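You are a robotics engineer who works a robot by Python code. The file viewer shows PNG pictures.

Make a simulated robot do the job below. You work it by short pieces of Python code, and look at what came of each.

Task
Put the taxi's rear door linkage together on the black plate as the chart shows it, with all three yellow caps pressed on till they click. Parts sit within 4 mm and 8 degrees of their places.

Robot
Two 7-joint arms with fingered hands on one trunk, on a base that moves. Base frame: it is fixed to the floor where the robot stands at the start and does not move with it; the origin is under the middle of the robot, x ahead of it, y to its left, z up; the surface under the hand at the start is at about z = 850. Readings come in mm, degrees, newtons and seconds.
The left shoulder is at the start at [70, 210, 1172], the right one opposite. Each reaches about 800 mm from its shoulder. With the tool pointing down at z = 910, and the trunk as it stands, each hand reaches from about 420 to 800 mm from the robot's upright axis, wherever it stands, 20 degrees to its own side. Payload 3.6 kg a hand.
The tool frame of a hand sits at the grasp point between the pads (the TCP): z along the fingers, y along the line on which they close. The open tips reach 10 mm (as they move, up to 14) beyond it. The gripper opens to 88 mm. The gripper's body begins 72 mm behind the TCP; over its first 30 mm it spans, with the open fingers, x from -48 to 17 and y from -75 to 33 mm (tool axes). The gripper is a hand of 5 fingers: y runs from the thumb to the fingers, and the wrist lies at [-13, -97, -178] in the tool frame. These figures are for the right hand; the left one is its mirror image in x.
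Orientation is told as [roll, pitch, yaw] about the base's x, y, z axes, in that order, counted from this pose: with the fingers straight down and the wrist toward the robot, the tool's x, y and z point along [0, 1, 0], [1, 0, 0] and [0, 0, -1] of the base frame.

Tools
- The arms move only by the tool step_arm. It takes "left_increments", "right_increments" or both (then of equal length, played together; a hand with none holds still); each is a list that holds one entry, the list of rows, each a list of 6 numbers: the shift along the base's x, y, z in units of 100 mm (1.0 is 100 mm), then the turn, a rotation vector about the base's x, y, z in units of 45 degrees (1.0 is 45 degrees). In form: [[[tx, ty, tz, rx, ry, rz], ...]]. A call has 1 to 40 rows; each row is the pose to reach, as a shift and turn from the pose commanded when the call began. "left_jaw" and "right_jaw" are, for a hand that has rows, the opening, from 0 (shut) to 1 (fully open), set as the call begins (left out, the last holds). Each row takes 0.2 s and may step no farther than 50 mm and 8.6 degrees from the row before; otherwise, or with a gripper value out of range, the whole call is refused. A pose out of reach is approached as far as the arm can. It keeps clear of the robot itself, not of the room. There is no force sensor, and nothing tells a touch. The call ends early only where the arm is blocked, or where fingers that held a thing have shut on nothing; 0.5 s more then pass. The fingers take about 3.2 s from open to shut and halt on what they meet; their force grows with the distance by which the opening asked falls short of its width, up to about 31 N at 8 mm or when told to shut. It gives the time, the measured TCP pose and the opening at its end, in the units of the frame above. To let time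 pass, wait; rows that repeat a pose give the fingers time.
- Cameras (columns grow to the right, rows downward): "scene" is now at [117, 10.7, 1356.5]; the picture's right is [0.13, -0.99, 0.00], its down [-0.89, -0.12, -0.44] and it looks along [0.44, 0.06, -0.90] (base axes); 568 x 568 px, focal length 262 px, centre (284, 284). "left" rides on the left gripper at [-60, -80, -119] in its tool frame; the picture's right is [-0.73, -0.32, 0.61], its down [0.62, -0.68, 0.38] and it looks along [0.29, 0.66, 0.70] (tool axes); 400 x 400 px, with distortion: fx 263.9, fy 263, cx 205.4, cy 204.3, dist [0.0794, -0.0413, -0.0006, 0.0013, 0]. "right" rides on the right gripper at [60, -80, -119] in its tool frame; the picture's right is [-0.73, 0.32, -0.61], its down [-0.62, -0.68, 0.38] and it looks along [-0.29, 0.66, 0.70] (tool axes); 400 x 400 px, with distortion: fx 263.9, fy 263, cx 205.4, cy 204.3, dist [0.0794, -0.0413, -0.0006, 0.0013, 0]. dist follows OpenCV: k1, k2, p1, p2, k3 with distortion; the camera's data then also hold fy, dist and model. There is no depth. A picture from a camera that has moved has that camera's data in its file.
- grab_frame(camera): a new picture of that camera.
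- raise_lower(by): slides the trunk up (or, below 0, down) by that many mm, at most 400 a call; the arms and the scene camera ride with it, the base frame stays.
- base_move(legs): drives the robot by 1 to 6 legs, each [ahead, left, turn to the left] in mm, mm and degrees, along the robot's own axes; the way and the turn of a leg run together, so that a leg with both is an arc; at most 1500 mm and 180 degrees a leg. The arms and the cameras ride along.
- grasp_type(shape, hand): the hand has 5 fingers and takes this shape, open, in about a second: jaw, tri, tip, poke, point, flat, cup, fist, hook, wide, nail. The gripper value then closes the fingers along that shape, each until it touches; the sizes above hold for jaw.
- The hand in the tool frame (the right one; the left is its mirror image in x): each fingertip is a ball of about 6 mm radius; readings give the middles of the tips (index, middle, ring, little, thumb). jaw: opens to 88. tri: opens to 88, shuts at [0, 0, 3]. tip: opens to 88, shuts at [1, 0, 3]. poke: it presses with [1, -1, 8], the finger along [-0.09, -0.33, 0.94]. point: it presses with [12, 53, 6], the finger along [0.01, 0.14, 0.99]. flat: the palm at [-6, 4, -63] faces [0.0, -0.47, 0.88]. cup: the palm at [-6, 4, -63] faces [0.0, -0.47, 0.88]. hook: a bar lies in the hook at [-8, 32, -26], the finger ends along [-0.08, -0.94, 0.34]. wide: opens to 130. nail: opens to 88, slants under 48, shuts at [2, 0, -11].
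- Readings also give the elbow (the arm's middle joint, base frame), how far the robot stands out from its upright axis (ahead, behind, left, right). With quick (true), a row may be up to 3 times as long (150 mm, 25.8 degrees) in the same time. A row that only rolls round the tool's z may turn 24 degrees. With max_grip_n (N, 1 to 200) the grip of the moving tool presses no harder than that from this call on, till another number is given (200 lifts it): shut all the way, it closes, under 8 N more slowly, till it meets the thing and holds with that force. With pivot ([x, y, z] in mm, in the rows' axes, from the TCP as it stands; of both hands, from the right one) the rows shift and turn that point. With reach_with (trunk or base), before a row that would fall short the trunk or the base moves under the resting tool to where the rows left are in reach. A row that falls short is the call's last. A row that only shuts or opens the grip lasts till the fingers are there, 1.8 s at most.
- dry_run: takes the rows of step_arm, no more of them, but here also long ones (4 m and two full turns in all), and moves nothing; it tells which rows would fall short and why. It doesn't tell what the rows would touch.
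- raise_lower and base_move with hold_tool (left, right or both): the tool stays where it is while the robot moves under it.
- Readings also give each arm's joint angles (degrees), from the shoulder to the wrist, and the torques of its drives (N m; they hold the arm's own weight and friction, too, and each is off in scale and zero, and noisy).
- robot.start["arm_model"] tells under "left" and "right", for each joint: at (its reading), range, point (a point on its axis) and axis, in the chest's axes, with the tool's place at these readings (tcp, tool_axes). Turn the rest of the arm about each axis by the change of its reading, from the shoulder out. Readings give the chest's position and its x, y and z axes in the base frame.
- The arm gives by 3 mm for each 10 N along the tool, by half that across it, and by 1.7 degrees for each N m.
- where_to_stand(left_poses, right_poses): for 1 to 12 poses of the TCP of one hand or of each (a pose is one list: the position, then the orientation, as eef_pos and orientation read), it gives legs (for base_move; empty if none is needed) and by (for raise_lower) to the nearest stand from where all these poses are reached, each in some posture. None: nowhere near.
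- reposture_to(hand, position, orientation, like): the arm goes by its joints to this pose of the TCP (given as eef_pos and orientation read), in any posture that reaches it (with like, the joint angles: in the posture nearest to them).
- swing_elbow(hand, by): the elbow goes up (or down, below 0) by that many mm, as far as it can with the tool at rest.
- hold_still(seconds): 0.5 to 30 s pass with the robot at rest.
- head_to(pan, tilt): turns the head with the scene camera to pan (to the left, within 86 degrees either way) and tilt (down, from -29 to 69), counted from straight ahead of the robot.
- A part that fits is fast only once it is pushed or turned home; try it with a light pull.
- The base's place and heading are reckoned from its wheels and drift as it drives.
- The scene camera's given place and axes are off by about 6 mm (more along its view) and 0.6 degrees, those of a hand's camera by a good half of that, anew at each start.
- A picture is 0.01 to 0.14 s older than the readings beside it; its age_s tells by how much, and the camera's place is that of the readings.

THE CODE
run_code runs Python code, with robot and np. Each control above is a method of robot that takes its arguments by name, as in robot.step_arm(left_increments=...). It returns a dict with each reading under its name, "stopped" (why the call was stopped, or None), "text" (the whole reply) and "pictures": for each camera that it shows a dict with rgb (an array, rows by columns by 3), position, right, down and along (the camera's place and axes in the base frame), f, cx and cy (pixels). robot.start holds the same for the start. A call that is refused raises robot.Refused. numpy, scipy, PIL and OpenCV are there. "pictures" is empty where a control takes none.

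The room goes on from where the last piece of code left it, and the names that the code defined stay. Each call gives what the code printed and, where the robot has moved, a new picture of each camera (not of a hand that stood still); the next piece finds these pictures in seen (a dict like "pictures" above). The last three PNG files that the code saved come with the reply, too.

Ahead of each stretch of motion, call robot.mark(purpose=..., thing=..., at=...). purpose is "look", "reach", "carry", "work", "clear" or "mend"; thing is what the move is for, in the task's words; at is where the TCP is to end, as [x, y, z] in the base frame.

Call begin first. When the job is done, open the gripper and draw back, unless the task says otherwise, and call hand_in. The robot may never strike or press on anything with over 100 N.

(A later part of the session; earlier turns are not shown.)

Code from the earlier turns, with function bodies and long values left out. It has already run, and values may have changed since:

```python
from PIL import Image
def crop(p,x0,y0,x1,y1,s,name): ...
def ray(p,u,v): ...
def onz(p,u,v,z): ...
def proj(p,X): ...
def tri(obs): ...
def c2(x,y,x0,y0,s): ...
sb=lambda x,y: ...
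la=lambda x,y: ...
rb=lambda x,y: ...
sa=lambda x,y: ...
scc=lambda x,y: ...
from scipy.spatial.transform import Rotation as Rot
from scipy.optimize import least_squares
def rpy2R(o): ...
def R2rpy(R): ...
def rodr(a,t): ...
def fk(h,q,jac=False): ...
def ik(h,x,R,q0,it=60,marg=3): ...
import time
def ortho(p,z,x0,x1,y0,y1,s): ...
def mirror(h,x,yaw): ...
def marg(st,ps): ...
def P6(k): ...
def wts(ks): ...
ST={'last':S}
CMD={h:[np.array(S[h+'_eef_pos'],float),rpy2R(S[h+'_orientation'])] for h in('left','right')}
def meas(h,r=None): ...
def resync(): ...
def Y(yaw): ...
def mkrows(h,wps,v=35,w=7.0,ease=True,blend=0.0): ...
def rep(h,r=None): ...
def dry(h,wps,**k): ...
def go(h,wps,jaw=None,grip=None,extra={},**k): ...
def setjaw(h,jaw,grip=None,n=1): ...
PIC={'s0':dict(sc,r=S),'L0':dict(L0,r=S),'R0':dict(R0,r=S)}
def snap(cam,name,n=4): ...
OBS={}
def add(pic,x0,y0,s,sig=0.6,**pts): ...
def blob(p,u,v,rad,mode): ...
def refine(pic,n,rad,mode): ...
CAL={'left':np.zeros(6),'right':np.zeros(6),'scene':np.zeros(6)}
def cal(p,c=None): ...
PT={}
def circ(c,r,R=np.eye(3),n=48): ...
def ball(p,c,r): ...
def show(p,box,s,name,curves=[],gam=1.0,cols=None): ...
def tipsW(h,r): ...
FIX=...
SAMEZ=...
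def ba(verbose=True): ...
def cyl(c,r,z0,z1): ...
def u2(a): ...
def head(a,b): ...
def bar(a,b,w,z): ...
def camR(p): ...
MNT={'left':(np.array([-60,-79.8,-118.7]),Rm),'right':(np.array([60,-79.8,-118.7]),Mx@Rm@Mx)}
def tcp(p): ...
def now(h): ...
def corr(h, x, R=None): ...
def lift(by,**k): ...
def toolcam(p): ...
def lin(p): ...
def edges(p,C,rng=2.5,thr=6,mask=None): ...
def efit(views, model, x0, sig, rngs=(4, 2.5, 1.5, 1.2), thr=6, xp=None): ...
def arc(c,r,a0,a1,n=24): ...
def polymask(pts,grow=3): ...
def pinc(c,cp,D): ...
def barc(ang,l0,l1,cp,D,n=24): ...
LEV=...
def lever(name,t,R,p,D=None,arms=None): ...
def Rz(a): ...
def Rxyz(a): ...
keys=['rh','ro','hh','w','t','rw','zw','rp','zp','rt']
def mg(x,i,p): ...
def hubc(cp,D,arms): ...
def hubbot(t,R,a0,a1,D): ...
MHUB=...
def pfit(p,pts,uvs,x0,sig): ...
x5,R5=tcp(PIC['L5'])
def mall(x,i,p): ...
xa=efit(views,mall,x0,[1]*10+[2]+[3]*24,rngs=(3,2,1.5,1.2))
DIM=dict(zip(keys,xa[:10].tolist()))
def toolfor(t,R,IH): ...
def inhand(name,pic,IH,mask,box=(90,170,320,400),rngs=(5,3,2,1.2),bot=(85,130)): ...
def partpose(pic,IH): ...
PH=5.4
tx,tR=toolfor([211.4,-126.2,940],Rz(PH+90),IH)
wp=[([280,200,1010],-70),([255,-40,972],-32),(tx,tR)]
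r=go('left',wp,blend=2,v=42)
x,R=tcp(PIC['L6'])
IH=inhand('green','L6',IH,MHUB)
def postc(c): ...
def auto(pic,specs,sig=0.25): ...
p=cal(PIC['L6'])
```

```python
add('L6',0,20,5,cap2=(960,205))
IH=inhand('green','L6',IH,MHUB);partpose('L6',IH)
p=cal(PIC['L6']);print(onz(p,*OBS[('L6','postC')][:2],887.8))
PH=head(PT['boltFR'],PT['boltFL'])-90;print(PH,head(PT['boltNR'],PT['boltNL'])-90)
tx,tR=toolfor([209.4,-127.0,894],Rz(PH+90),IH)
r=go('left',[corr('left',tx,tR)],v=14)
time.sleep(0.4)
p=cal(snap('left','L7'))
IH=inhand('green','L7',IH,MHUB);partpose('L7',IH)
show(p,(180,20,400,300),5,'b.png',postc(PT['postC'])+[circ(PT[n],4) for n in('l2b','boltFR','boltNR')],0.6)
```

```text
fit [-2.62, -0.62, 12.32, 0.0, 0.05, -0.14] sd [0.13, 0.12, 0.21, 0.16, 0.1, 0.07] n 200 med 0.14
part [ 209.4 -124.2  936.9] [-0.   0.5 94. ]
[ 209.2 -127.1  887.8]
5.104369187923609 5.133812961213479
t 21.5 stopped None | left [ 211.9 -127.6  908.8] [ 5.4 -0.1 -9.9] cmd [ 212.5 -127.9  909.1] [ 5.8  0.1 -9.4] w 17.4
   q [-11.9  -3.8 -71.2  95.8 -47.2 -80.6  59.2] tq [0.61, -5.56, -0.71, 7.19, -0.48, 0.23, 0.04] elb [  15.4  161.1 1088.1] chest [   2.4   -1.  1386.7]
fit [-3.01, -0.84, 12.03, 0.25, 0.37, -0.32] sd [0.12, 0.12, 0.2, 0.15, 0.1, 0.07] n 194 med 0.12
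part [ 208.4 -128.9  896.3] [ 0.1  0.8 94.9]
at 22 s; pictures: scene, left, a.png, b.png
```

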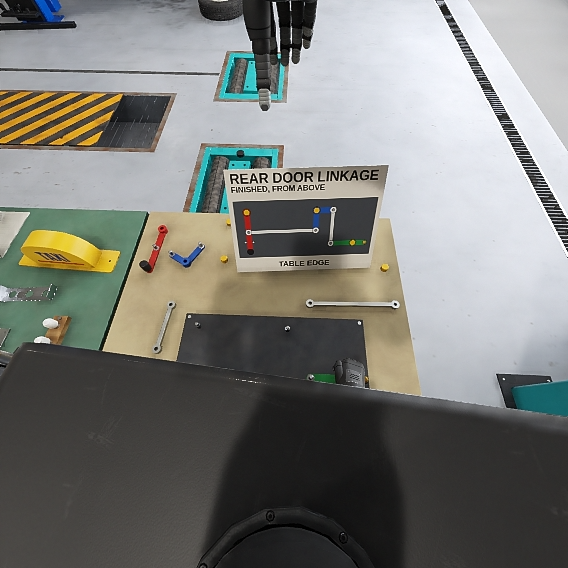

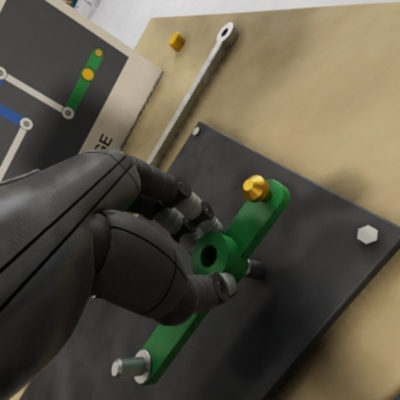

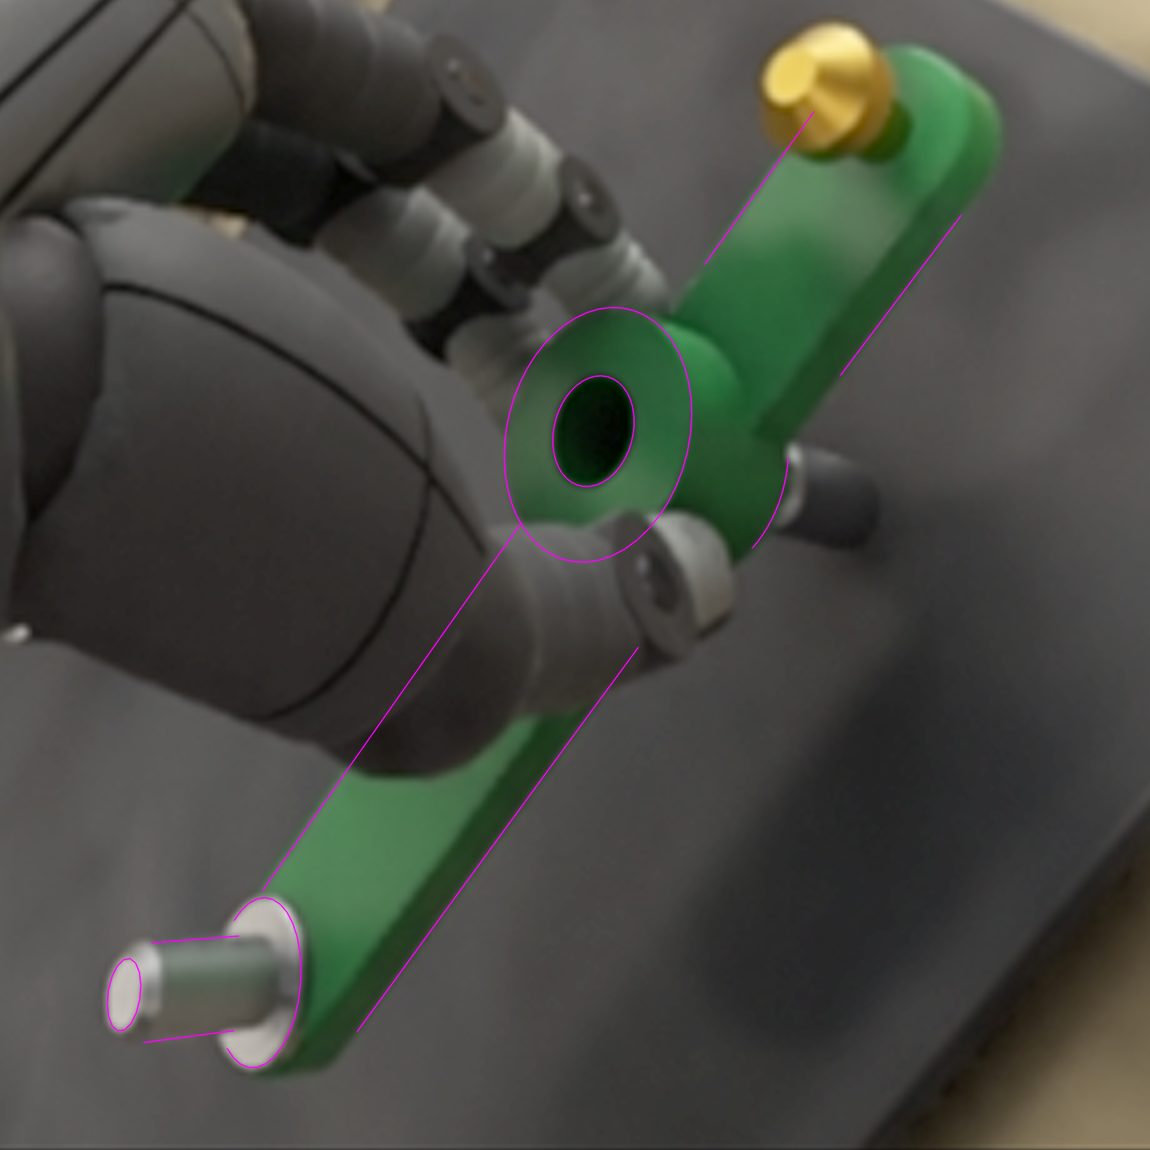

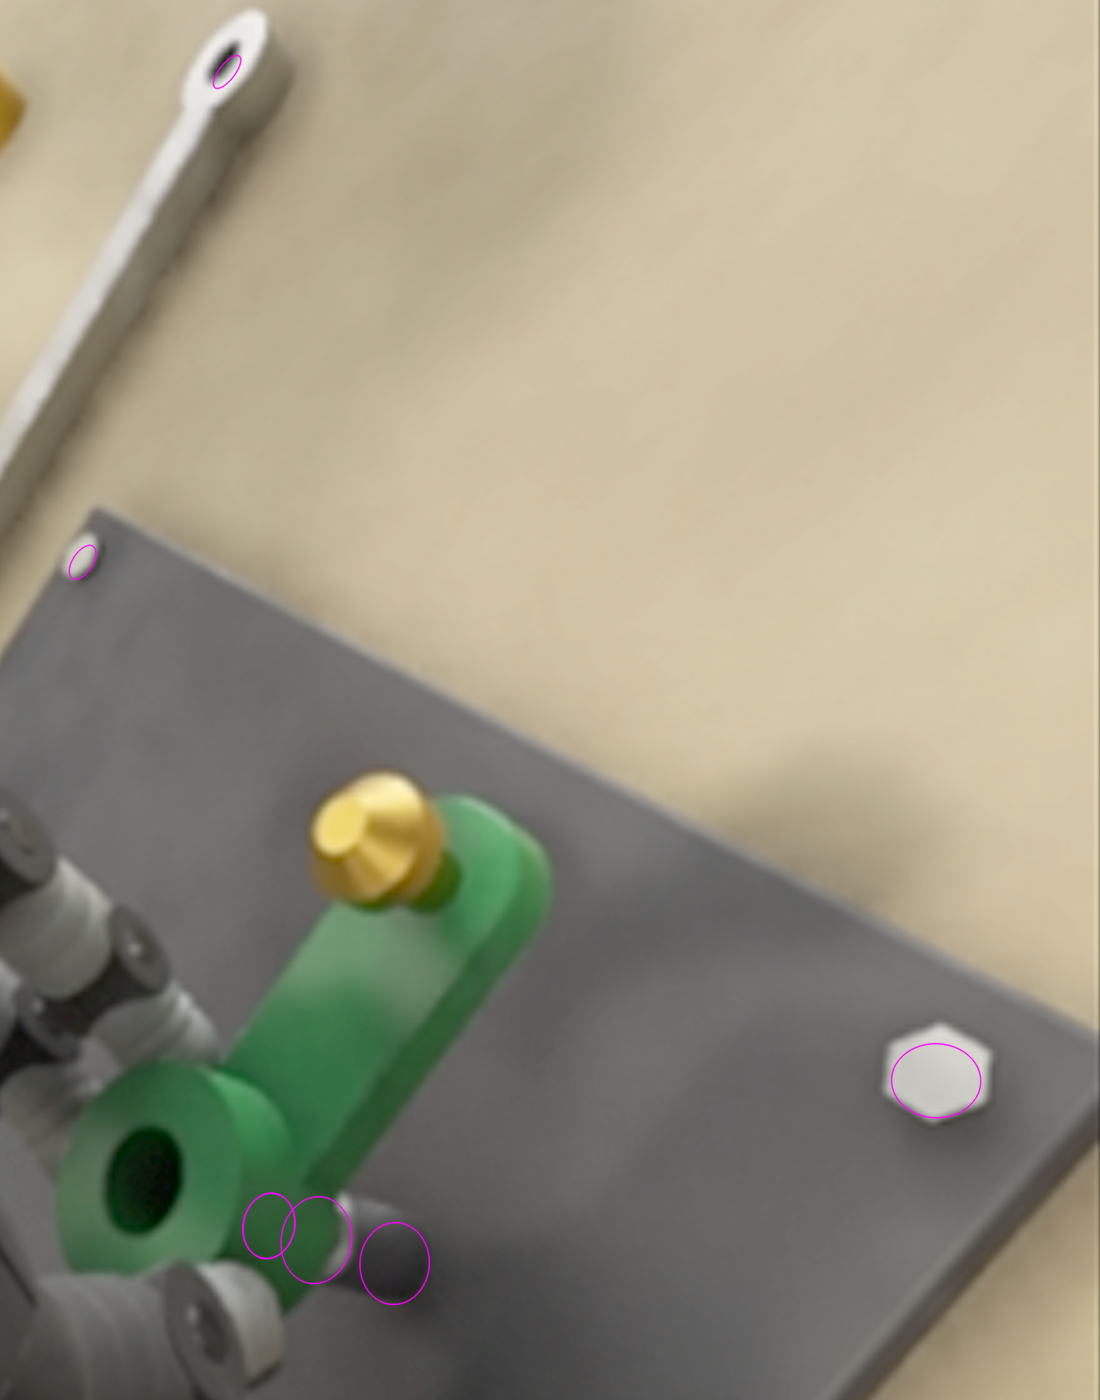

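```python
def applyc(p,c):
    R=camR(p);q=dict(p);q['position']=np.array(p['position'])+R@c[:3];R=R@Rot.from_rotvec(np.radians(c[3:])).as_matrix()
    q['right'],q['down'],q['along']=R.T;return q
def cal(p,c=None,d=None):
    return applyc(applyc(p,p.get('D',np.zeros(6)) if d is None else d),CAL[p['cam']] if c is None else c)
def toolcam(p):
    t,Rm=MNT[p['cam']];q=dict(p);q['position']=t.copy();q['right'],q['down'],q['along']=Rm.T;return applyc(q,CAL[p['cam']])
def tcp(p):
    p=applyc(p,p.get('D',np.zeros(6)));t,Rm=MNT[p['cam']];R=camR(p)@Rm.T;return p['position']-R@t,R
DS=np.r_[[.5]*3,[.12]*3]
def ba(verbose=True):
    names=sorted({n for (pc,n) in OBS if len({tuple(np.round(PIC[q]['position'],-1)) for (q,m) in OBS if m==n})>1 or any(n in g for g,_ in SAMEZ)})
    pics=sorted({pc for pc,n in OBS if n in names});cams=['left','right','scene']
    X0=[]
    for n in names:
        ob=[(cal(PIC[pc]),)+OBS[(pc,m)][:2] for (pc,m) in OBS if m==n]
        X0.append(PT[n] if n in PT else tri(ob)[0] if max(np.linalg.norm(o[0]['position']-ob[0][0]['position']) for o in ob)>30 else onz(*ob[0],870))
    x0=np.r_[np.concatenate([CAL[c] for c in cams]),np.concatenate([PIC[pc].get('D',np.zeros(6)) for pc in pics]),np.ravel(X0)]
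    idx={pc:np.array([(names.index(n),)+OBS[(q,n)] for (q,n) in OBS if q==pc and n in names]) for pc in pics}
    G=[([names.index(n) for n in g if n in names],s) for g,s in SAMEZ];k=18+6*len(pics);N=len(x0)
    sg=np.r_[[2.5]*3,[.3]*3,[2.5]*3,[.3]*3,4,4,7,[.5]*3,np.concatenate([PIC[pc].get('DS',DS) for pc in pics])]
    x=x0.copy()
    def one(i,pc,c,d,X):
        a=idx[pc];q=cal(PIC[pc],c,d);r=((proj(q,X)-a[:,1:3])/a[:,3:4]).ravel()
        for fx in FIX:
            if fx[0]==pc:r=np.r_[r,(proj(cal(PIC[pc],c,np.zeros(6)) if pc[0]!='s' else q,fx[1])[0]-fx[2:4])/fx[4]]
        return r
    for it in range(8):
        Js=[np.eye(k,N)/sg[:,None]];rs=[x[:k]/sg];X=x[k:].reshape(-1,3);E={}
        for g,s in G:
            if len(g)>1:
                J=np.zeros((len(g),N));J[:,k+3*np.array(g)+2]=(np.eye(len(g))-1/len(g))/s;Js.append(J);rs.append((X[g,2]-X[g,2].mean())/s)
        for i,pc in enumerate(pics):
            ci=6*cams.index(PIC[pc]['cam']);c=x[ci:ci+6];d=x[18+6*i:24+6*i];ii=idx[pc][:,0].astype(int)
            r=one(i,pc,c,d,X[ii]);J=np.zeros((len(r),N));e=1e-3;E[pc]=r[:2*len(ii)].reshape(-1,2)*idx[pc][:,3:4]
            for j in range(6):
                J[:,ci+j]=(one(i,pc,c+e*np.eye(6)[j],d,X[ii])-r)/e;J[:,18+6*i+j]=(one(i,pc,c,d+e*np.eye(6)[j],X[ii])-r)/e
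            for j in range(3):
                dr=(one(i,pc,c,d,X[ii]+e*np.eye(3)[j])-r)/e;J[np.arange(2*len(ii)),k+3*np.repeat(ii,2)+j]=dr[:2*len(ii)]
            w=(1+(r/2)**2)**-0.35;Js.append(J*w[:,None]);rs.append(r*w)
        J=np.vstack(Js);r=np.concatenate(rs);Hs=J.T@J+1e-6*np.eye(N);x=x-np.linalg.solve(Hs,J.T@r)
    sd=np.sqrt(np.diag(np.linalg.inv(Hs)))
    for i,c in enumerate(cams): CAL[c]=x[6*i:6*i+6];print(c,np.round(CAL[c],2).tolist(),np.round(sd[6*i:6*i+6],2).tolist())
    for i,pc in enumerate(pics):
        PIC[pc]['D']=x[18+6*i:24+6*i];e=E[pc];bad=[(names[int(kk)],np.round(ee,1).tolist()) for kk,ee in zip(idx[pc][:,0],e) if np.hypot(*ee)>1]
        if verbose is True or bad or pc in verbose: print(pc,'rms %.2f'%np.sqrt((e**2).mean()),np.round(PIC[pc]['D'],2).tolist(),bad)
    for i,n in enumerate(names):
        PT[n]=x[k+3*i:k+3*i+3]
        if (verbose is True and (n[0]!='c' or n[:3]=='cap')) or (verbose is not True and n in verbose):print(n,np.round(PT[n],2).tolist(),sd[k+3*i:k+3*i+3])
# fingertips tied to the camera's own pose reading
x2,R2=tcp(PIC['L2']);T2=np.array([[-7.6,29.1,2.9],[7.1,28.8,2.9],[0,0,0],[0,0,0],[-0.2,-29.9,1.8]])@R2.T+x2
FIX=[(f[0],T2[i])+f[2:] for f,i in zip(FIX,(0,1,4,4,0))]
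auto('L7',[('boltFR',None,7,'b'),('boltNR',None,16,'b'),('l2b',(225,32.5),5,'d'),('chc',None,9,'y')])
add('L7',0,0,1,chg=(68,113),chbl=(26,124.5))
p=cal(PIC['L6'])
ims=[show(PIC['L6'],(370,230,400,260),20,None,[],0.7),show(PIC['L7'],(10,95,85,140),8,None,[]),show(PIC['L6'],(35,115,110,145),8,None,[])]
Image.fromarray(np.hstack([ims[0],np.vstack(ims[1:])])).save('a.png')
ba(['L6','L7','postC','boltNR','postA','postB','l1a'])
partpose('L7',IH)
p=cal(PIC['L7'])
show(p,(225,245,285,295),16,'b.png',postc(PT['postC']),0.6)
```

```text
boltFR 192.9 129.0 d 10.7 BAD [-3.1 -3. ]
boltNR 367.1 233.9 d 19.3  [ 0.6 -1.7]
l2b 224.2 31.9 d 5.7  [-0.7 -2. ]
chc 87.5 73.7 d 12.1  [-1.2 -1.2]
left [0.08, -1.89, 1.71, 0.16, 0.07, 0.01] [0.39, 0.43, 0.75, 0.09, 0.09, 0.09]
right [0.9, 2.08, 0.49, -0.28, 0.11, 0.04] [1.42, 1.4, 1.15, 0.19, 0.2, 0.16]
scene [-1.72, -0.02, -8.85, 0.02, 0.02, -0.0] [1.43, 1.48, 1.16, 0.16, 0.14, 0.12]
L3 rms 0.41 [0.34, -0.16, 0.1, 0.12, -0.02, -0.04] [('postC', [-0.7, -0.9])]
L6 rms 0.20 [-0.14, -0.16, -0.28, 0.06, -0.09, -0.08] []
L7 rms 0.18 [0.04, 0.2, 0.39, -0.13, 0.03, 0.11] []
R0 rms 0.28 [0.04, 0.08, 0.02, -0.05, 0.02, 0.01] [('cap2', [1.1, -0.0])]
s2 rms 0.42 [0.04, 0.0, -0.03, 0.01, -0.01, -0.02] [('ghub', [-0.7, 1.2])]
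boltNR [176.23, -189.79, 863.82] [0.7 0.6 0.8]
l1a [356.84, 378.42, 863.18] [0.5 0.4 0.6]
postA [302.6, 277.0, 887.57] [0.6 0.7 0.8]
postB [325.48, 28.28, 887.51] [1.  1.3 0.8]
postC [209.45, -127.93, 887.53] [0.7 0.6 0.8]
part [ 208.2 -128.4  895.9] [ 0.3  0.7 94.9]
at 22 s; pictures: a.png, b.png
```

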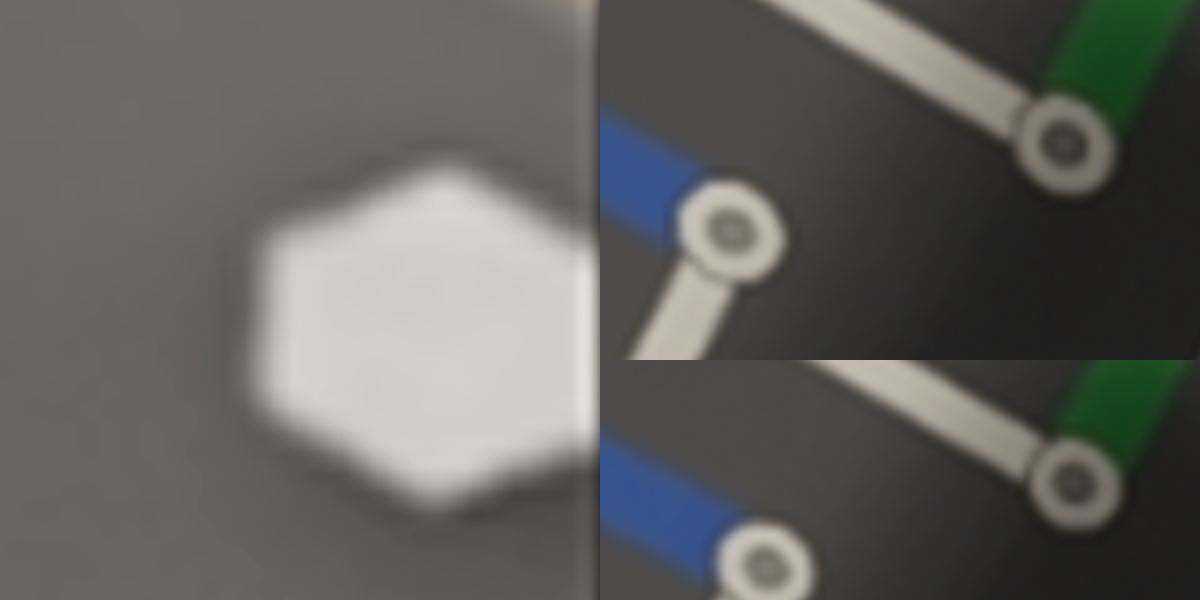

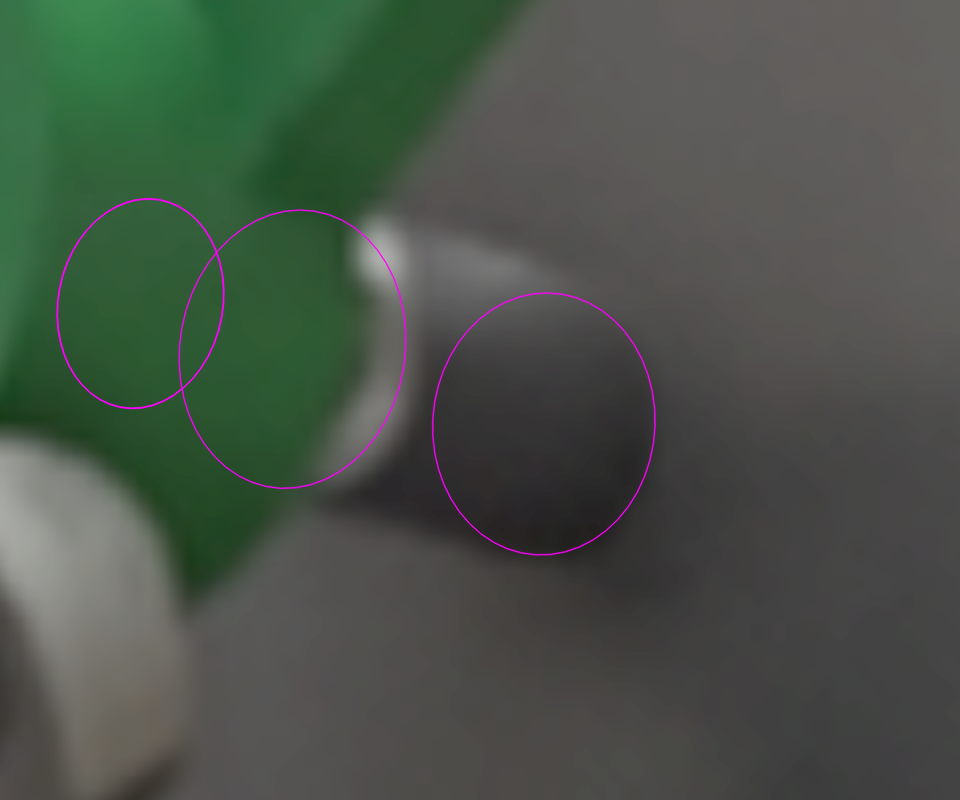

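```python
add('L6',370,230,20,sig=0.3,boltNR=(440,330));add('L7',180,20,5,sig=0.4,boltFR=(81,555))
add('L7',10,95,8,sig=0.3,chg=(465,145),chbl=(131,231));add('L6',35,115,8,sig=0.3,chg=(476,124),chbl=(165,207))
ba(['L7','postC'])
IH=inhand('green','L7',IH,MHUB);t,R=partpose('L7',IH)
def steer(h,pic,IH,t,R):
    xs,Rs=tcp(PIC[pic]);tx,tR=toolfor(t,R,IH)
    return (CMD[h][0]+tx-xs,tR@Rs.T@CMD[h][1])
PH=5.15
w=steer('left','L7',IH,np.r_[PT['postC'][:2],881.5],Rz(PH+90));print(w[0]-CMD['left'][0])
r=go('left',[w],v=5)
time.sleep(0.4)
p=cal(snap('left','L8'))
auto('L8',[('boltNR',None,18,'b'),('l2b',None,5,'d'),('chc',None,9,'y')])
ba(['L8','postC'])
IH=inhand('green','L8',IH,MHUB);t,R=partpose('L8',IH)
```

```text
left [0.04, -1.9, 1.71, 0.16, 0.08, 0.0] [0.39, 0.43, 0.75, 0.09, 0.09, 0.09]
right [0.92, 2.1, 0.5, -0.28, 0.12, 0.04] [1.42, 1.4, 1.15, 0.19, 0.2, 0.16]
scene [-1.57, 0.07, -8.79, 0.03, 0.01, -0.0] [1.43, 1.47, 1.16, 0.16, 0.14, 0.12]
L3 rms 0.42 [0.35, -0.17, 0.09, 0.12, -0.02, -0.04] [('postC', [-0.8, -1.0])]
L7 rms 0.07 [-0.02, 0.21, 0.44, -0.13, 0.06, 0.09] []
R0 rms 0.27 [0.04, 0.08, 0.02, -0.05, 0.02, 0.01] [('cap2', [1.1, -0.0])]
s2 rms 0.43 [0.04, 0.0, -0.03, 0.01, -0.01, -0.01] [('ghub', [-0.7, 1.2])]
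postC [209.43, -127.93, 887.49] [0.7 0.6 0.8]
fit [-3.9, -0.91, 12.24, -0.01, -0.04, 0.1] sd [0.12, 0.12, 0.2, 0.15, 0.1, 0.07] n 194 med 0.12
part [ 208.  -129.2  895.5] [ 0.3  0.7 95. ]
[  1.3   1.2 -14. ]
t 23.0 stopped None | left [ 211.1 -125.6  894.4] [ 6.4  0.3 -9.8] cmd [ 213.9 -126.8  895.2] [ 6.5  0.  -9.3] w 17.9
   q [-10.2  -3.8 -72.1  93.  -46.  -80.6  61.1] tq [0.54, -5.73, -0.4, 7.32, -0.57, 0.25, -0.03] elb [  21.7  161.3 1082.8] chest [   2.3   -1.2 1386.3]
boltNR 362.1 226.3 d 20.6  [-1.   1.9]
l2b 216.1 19.6 d 5.9 BAD [0.  0.9]
chc 77.9 67.0 d 12.3  [0.1 0.4]
left [0.01, -1.91, 1.68, 0.16, 0.09, 0.01] [0.38, 0.43, 0.75, 0.09, 0.09, 0.09]
right [0.83, 2.19, 0.49, -0.29, 0.12, 0.06] [1.42, 1.39, 1.15, 0.19, 0.19, 0.16]
scene [-1.63, 0.32, -8.61, 0.04, 0.01, 0.01] [1.43, 1.46, 1.15, 0.16, 0.14, 0.12]
L3 rms 0.42 [0.35, -0.17, 0.09, 0.13, -0.02, -0.04] [('postC', [-0.8, -1.0])]
L8 rms 0.05 [0.18, -0.43, -0.1, 0.02, 0.01, -0.08] []
R0 rms 0.27 [0.03, 0.09, 0.02, -0.05, 0.02, 0.01] [('cap2', [1.0, -0.0])]
s2 rms 0.44 [0.04, 0.0, -0.03, 0.01, -0.01, -0.01] [('ghub', [-0.8, 1.3])]
postC [209.35, -127.65, 887.51] [0.7 0.6 0.8]
fit [-2.05, 3.06, 15.92, -4.67, 1.23, 0.47] sd [0.24, 0.25, 0.4, 0.24, 0.24, 0.18] n 134 med 0.36
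part [ 213.4 -126.6  878.5] [-4.3  1.  95.5]
at 23 s; pictures: scene, left, a.png
```

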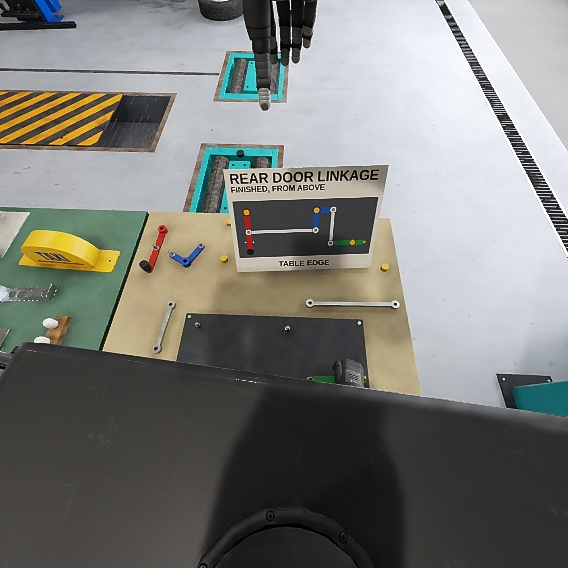

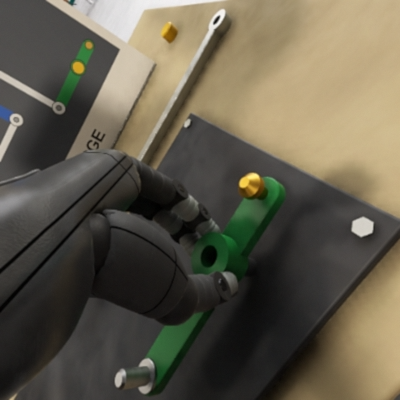

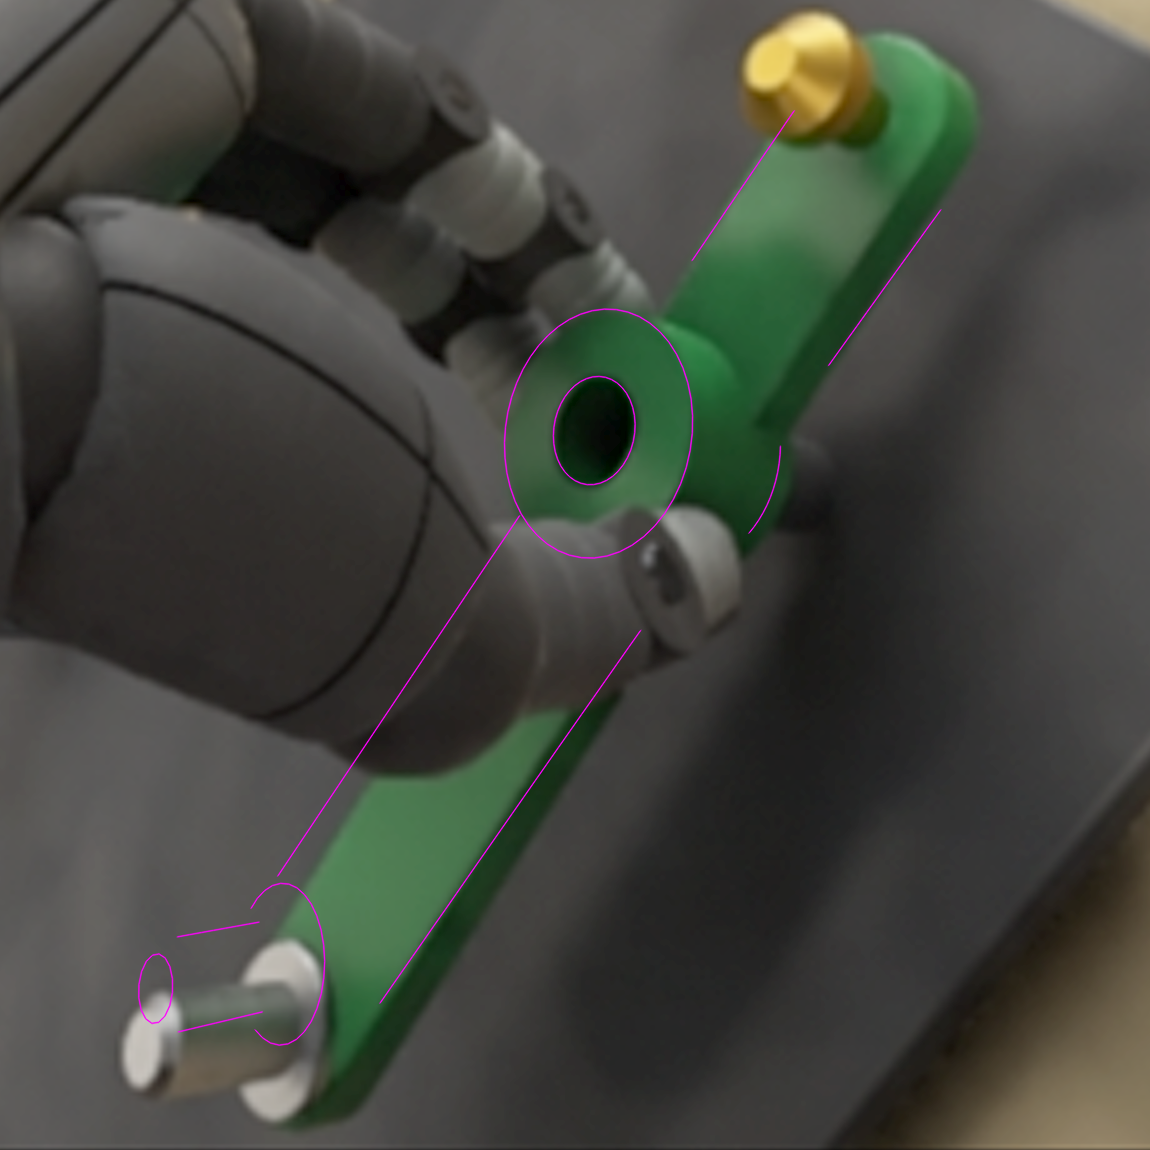

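```python
def reinit(pic,IH,pts,uvs):
    q=toolcam(PIC[pic]);pts=np.array(pts,float)
    f=lambda x:np.r_[(proj(q,pts@(IH[1]@Rxyz(x[3:])).T+x[:3])-uvs).ravel()/0.4,(x-np.r_[IH[0],0,0,0])/[1.5,1.5,1,6,6,10]]
    x=least_squares(f,np.r_[IH[0],0,0,0]).x;return [x[:3],IH[1]@Rxyz(x[3:])]
IH[0]=np.array([-3.9,-0.9,12.2])
gp=[[0,0,DIM['hh']],[84.45,0,DIM['zp']],[84.45,0,DIM['zw']]]
IH=reinit('L8',IH,gp,[c2(594,430,90,170,5),c2(142,1053,90,170,5),c2(281,1030,90,170,5)])
IH=inhand('green','L8',IH,MHUB,rngs=(2.5,1.5,1.2));t,R=partpose('L8',IH)
print(ST['last']['left_fingertips'],tcp(PIC['L8'])[0])
```

```text
fit [-4.19, -1.02, 11.94, 0.43, -0.05, -0.27] sd [0.12, 0.11, 0.19, 0.15, 0.1, 0.07] n 204 med 0.08
part [ 208.9 -128.4  882.3] [-0.3  0.1 99.2]
[[-5.8, 16.3, 3.2], [7.7, 12.9, 3.2], [21.2, -4.2, -55.7], [30.4, -5.6, -59.0], [-1.1, -16.9, 1.9]] [ 210.5 -125.8  894.6]
at 23 s; pictures: a.png
```

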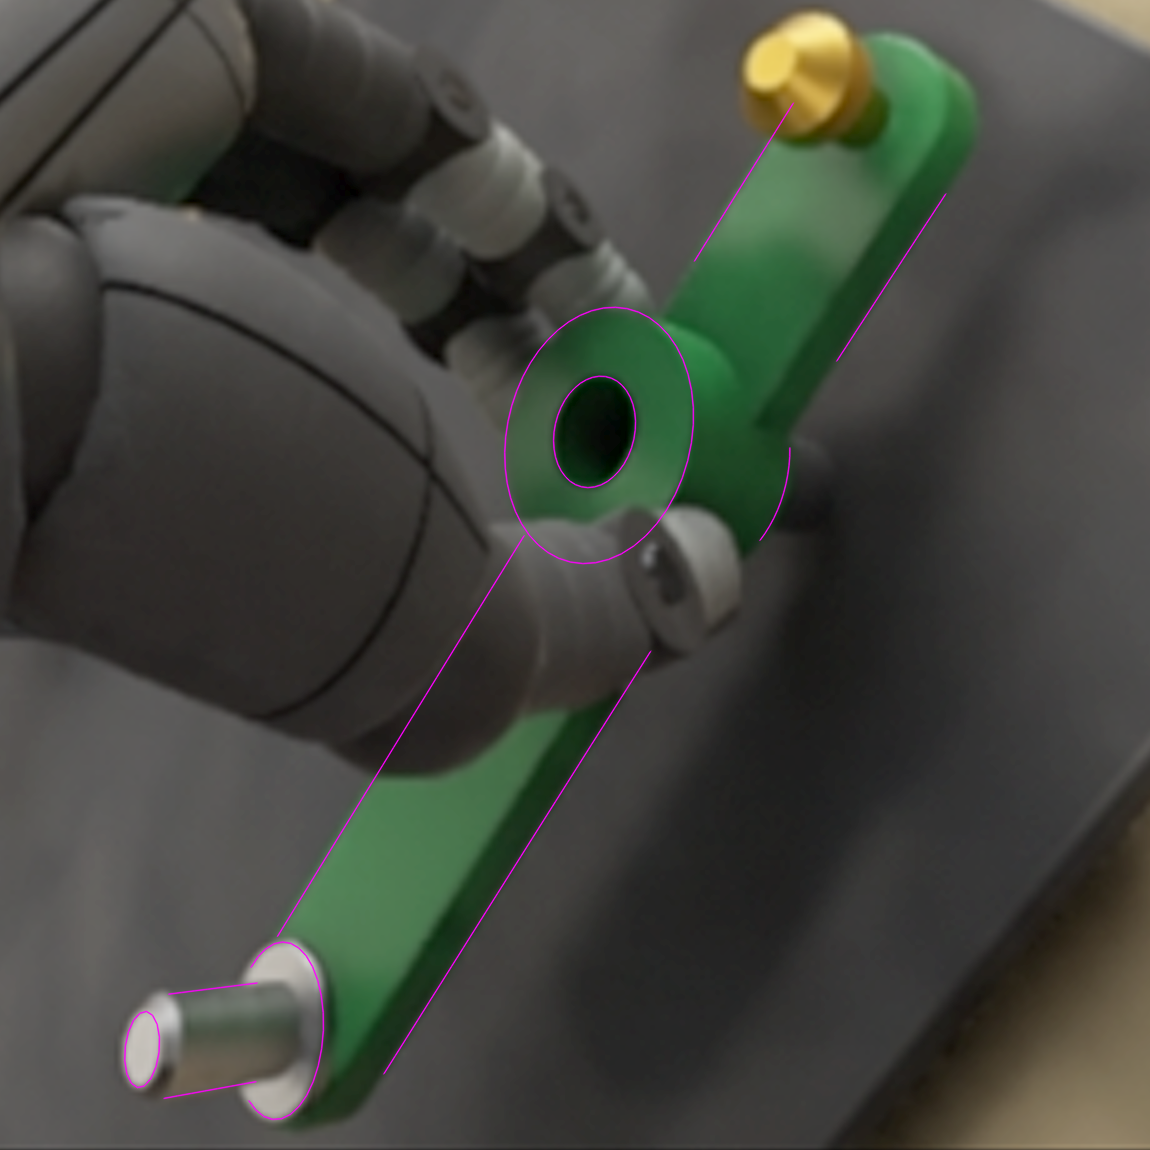

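```python
w1=steer('left','L8',IH,np.r_[PT['postC'][:2],879.5],Rz(98.5));w2=steer('left','L8',IH,np.r_[PT['postC'][:2],860.5],Rz(PH+90))
r=go('left',[w1,w2],v=5)
time.sleep(0.4)
p=cal(snap('left','L9'))
auto('L9',[('boltNR',None,20,'b'),('chc',None,9,'y'),('boltFR',None,5.5,'b')])
ba(['L9','postC'])
print(r['left_fingertips'])
IH9=inhand('green','L9',IH,MHUB);t,R=partpose('L9',IH9)
```

```text
t 24.7 stopped None | left [ 212.6 -126.3  875.2] [  6.1   0.5 -13.9] cmd [ 214.5 -126.1  873.4] [  6.5   0.4 -13.3] w 17.7
   q [ -6.1  -1.6 -75.2  90.3 -41.5 -78.   62.9] tq [1.75, -2.52, 1.37, 4.96, -0.87, -0.26, -0.11] elb [  42.3  176.2 1082.6] chest [   1.5   -0.4 1386.1]
boltNR 343.7 205.6 d 21.7  [-0.8  0.6]
chc 53.4 73.2 d 12.6  [-0.3  0.4]
boltFR 163.6 120.2 d 7.0  [-0.9  0. ]
left [-0.0, -1.92, 1.76, 0.15, 0.1, 0.01] [0.38, 0.43, 0.74, 0.09, 0.09, 0.09]
right [0.76, 2.2, 0.53, -0.29, 0.11, 0.06] [1.41, 1.39, 1.15, 0.19, 0.19, 0.16]
scene [-1.73, 0.18, -8.54, 0.03, 0.01, 0.02] [1.42, 1.44, 1.13, 0.16, 0.14, 0.12]
L3 rms 0.42 [0.31, -0.17, 0.08, 0.13, -0.03, -0.04] [('postC', [-0.7, -1.0])]
L9 rms 0.11 [0.28, -0.13, 0.11, 0.02, 0.02, 0.01] []
R0 rms 0.27 [0.03, 0.09, 0.02, -0.05, 0.02, 0.01] [('cap2', [1.0, -0.0])]
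s2 rms 0.43 [0.04, 0.0, -0.03, 0.01, -0.01, -0.02] [('ghub', [-0.7, 1.2])]
postC [209.36, -127.52, 887.56] [0.7 0.5 0.8]
[[-7.1, 15.6, 3.0], [7.7, 12.9, 3.2], [21.2, -4.2, -55.7], [30.4, -5.6, -59.0], [-1.1, -16.9, 1.9]]
fit [-4.77, -1.74, 11.16, -0.32, 0.06, -2.38] sd [0.15, 0.14, 0.23, 0.19, 0.11, 0.08] n 167 med 0.17
part [ 208.  -128.8  862.9] [-0.3  0.4 92.9]
at 25 s; pictures: scene, left, a.png
```

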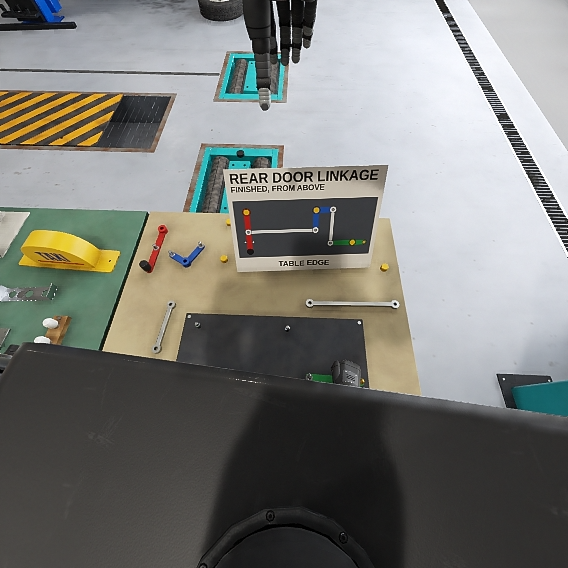

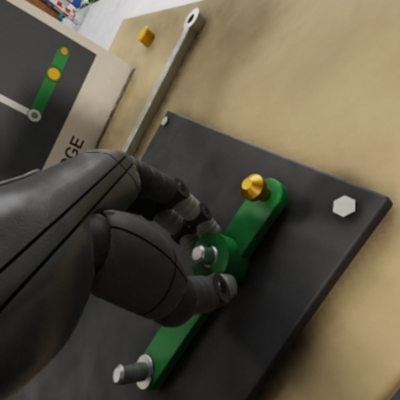

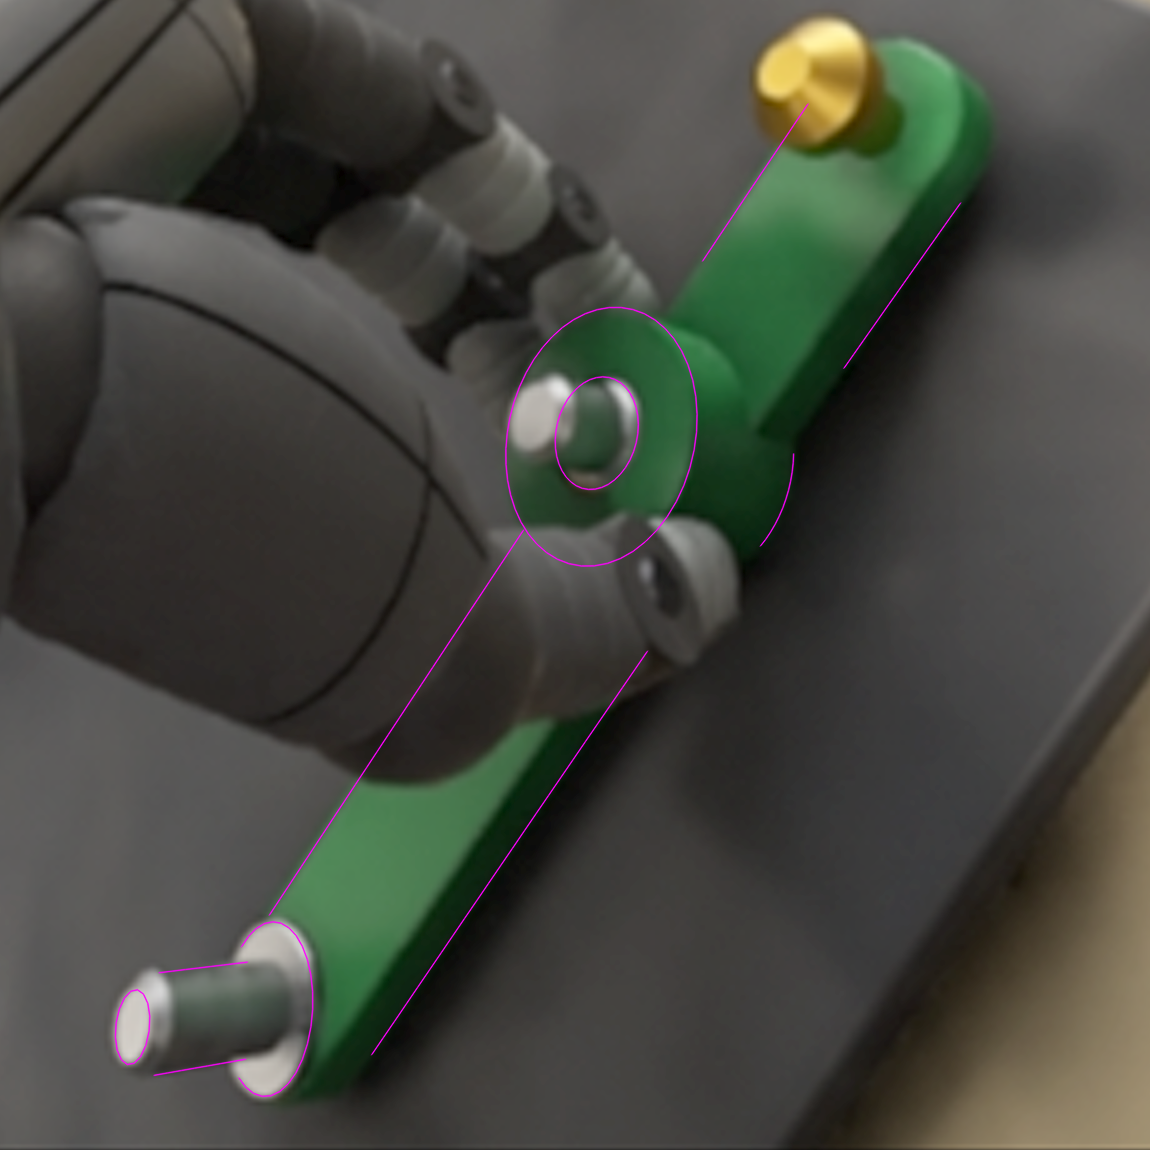

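```python
def turn_about(h,c,da,dz=0):
    p,R=CMD[h];c=np.r_[c[:2],p[2]];return (c+Rz(da)@(p-c)+[0,0,dz],Rz(da)@R)
r=go('left',[turn_about('left',PT['postC'],2.2,0.8)],v=3,w=1.2,ease=False)
time.sleep(0.3)
p=cal(snap('left','L10'))
auto('L10',[('boltNR',None,20,'b'),('chc',None,9,'y'),('boltFR',None,5.5,'b')])
ba(['L10'])
MHUB2=MHUB|polymask([(190,243),(219,243),(219,270),(200,270),(190,260)],1)
IH9=inhand('green','L10',IH9,MHUB2);t,R=partpose('L10',IH9)
```

```text
t 26.0 stopped None | left [ 212.7 -126.3  875.3] [  6.3   0.3 -11.8] cmd [ 214.5 -125.9  874.2] [  6.5   0.4 -11.1] w 17.7
   q [ -5.1  -2.  -76.4  89.5 -41.4 -79.9  65.6] tq [2.34, -2.92, 1.54, 6.16, -1.24, -0.32, -0.2] elb [  49.5  168.8 1078.7] chest [   1.5   -0.4 1386.5]
boltNR 346.1 210.3 d 22.0  [-1.2 -1. ]
chc 59.0 65.8 d 12.5  [ 1.  -0.3]
boltFR 167.8 116.1 d 7.1  [ 0.5 -0.5]
left [0.05, -1.92, 1.74, 0.15, 0.07, -0.01] [0.38, 0.43, 0.74, 0.09, 0.08, 0.09]
right [0.8, 2.13, 0.52, -0.28, 0.11, 0.05] [1.41, 1.39, 1.15, 0.19, 0.19, 0.16]
scene [-1.67, 0.16, -8.58, 0.04, 0.01, 0.0] [1.42, 1.43, 1.13, 0.16, 0.14, 0.12]
L10 rms 0.07 [0.28, 0.33, -0.58, -0.03, -0.09, -0.07] []
L3 rms 0.41 [0.31, -0.17, 0.1, 0.12, -0.03, -0.04] [('postC', [-0.7, -1.0])]
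R0 rms 0.27 [0.03, 0.09, 0.02, -0.04, 0.02, 0.01] [('cap2', [1.0, -0.0])]
s2 rms 0.43 [0.04, 0.0, -0.03, 0.01, -0.01, -0.02] [('ghub', [-0.8, 1.2])]
fit [-4.73, -2.23, 10.88, 0.4, 0.57, -1.7] sd [0.16, 0.15, 0.25, 0.18, 0.12, 0.09] n 128 med 0.10
part [ 208.4 -128.9  862.4] [-0.3  0.7 93.1]
at 26 s; pictures: scene, a.png
```

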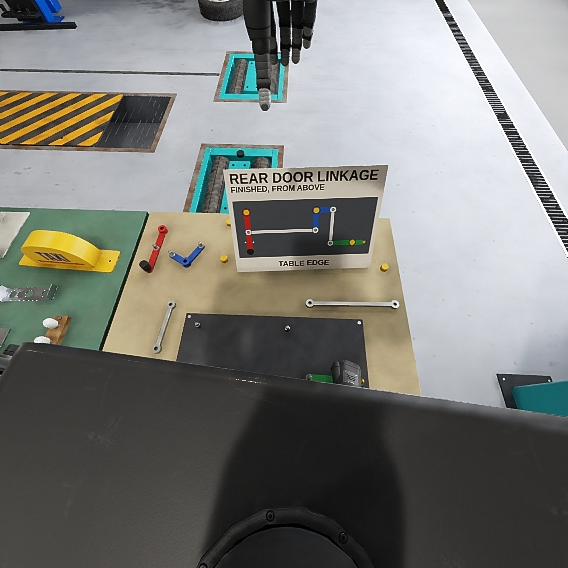

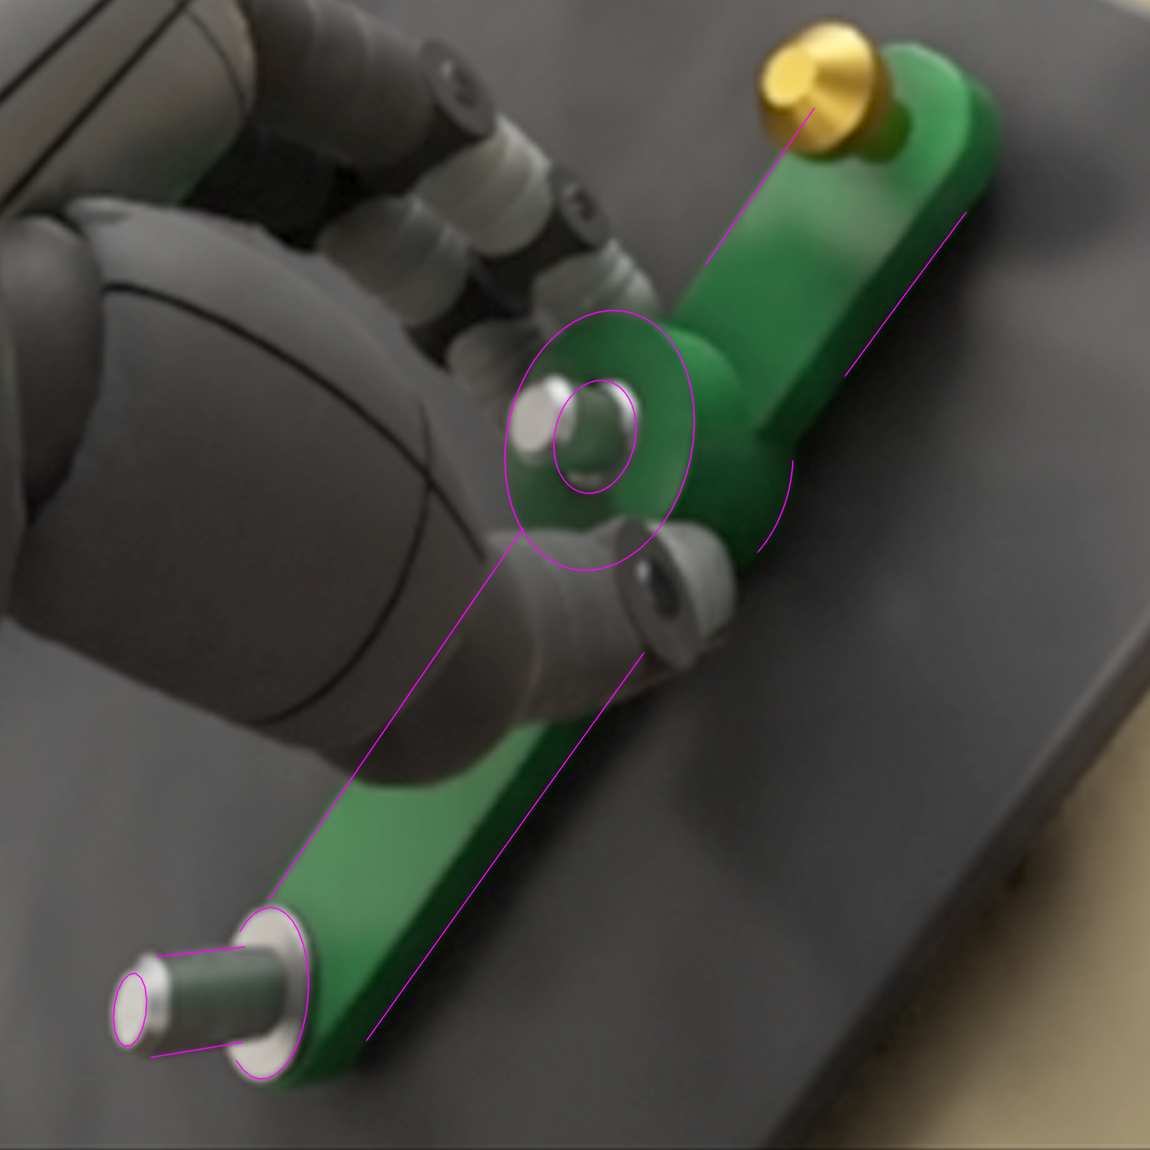

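```python
robot.mark(purpose='clear',thing='green lever',at=[215,-124,930])
r=setjaw('left',42)
p=cal(snap('left','L11'))
r=go('left',[([216,-124,930],None)],v=22)
time.sleep(0.3);snap('left','L12')
wp=[([300,60,975],-10),([440,320,960],15),([504,377,900],21)]
dry('left',wp+[([504,377,868],21)],blend=2,v=45)
```

```text
t 27.7 stopped None | left [ 213.2 -124.5  874.1] [  6.4   0.4 -11.9] cmd [ 214.5 -125.9  874.2] [  6.5   0.4 -11.1] w 42.2
   q [ -5.1  -1.9 -76.3  89.6 -41.4 -79.8  65.5] tq [0.58, -4.91, -0.06, 6.49, -0.41, 0.17, 0.01] elb [  50.4  171.1 1082.9] chest [   2.5    1.4 1387.2]
   tips [[-7.4, 26.6, 3.8], [7.8, 26.0, 2.9], [21.5, -5.5, -46.8], [29.9, -7.0, -52.0], [0.5, -27.8, 1.7]]
t 29.1 stopped None | left [ 215.2 -123.4  930.1] [  6.3   0.4 -11.8] cmd [ 216. -124.  930.] [  6.5   0.4 -11.1] w 42.2
   q [-14.9  -4.7 -68.3 100.4 -48.4 -80.7  51.3] tq [-0.27, -5.13, -0.69, 6.68, -0.45, 0.28, -0.04] elb [  -0.5  159.7 1091.3] chest [   2.3    1.4 1387.4]
17 rows: every row is in reach
left fingertips at the last pose, as now bent (base frame): [[530.0, 381.0, 865.0], [524.0, 395.0, 865.0], [489.0, 396.0, 914.0], [485.0, 404.0, 920.0], [476.0, 368.0, 866.0]]
at 29 s; pictures: scene, left
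```

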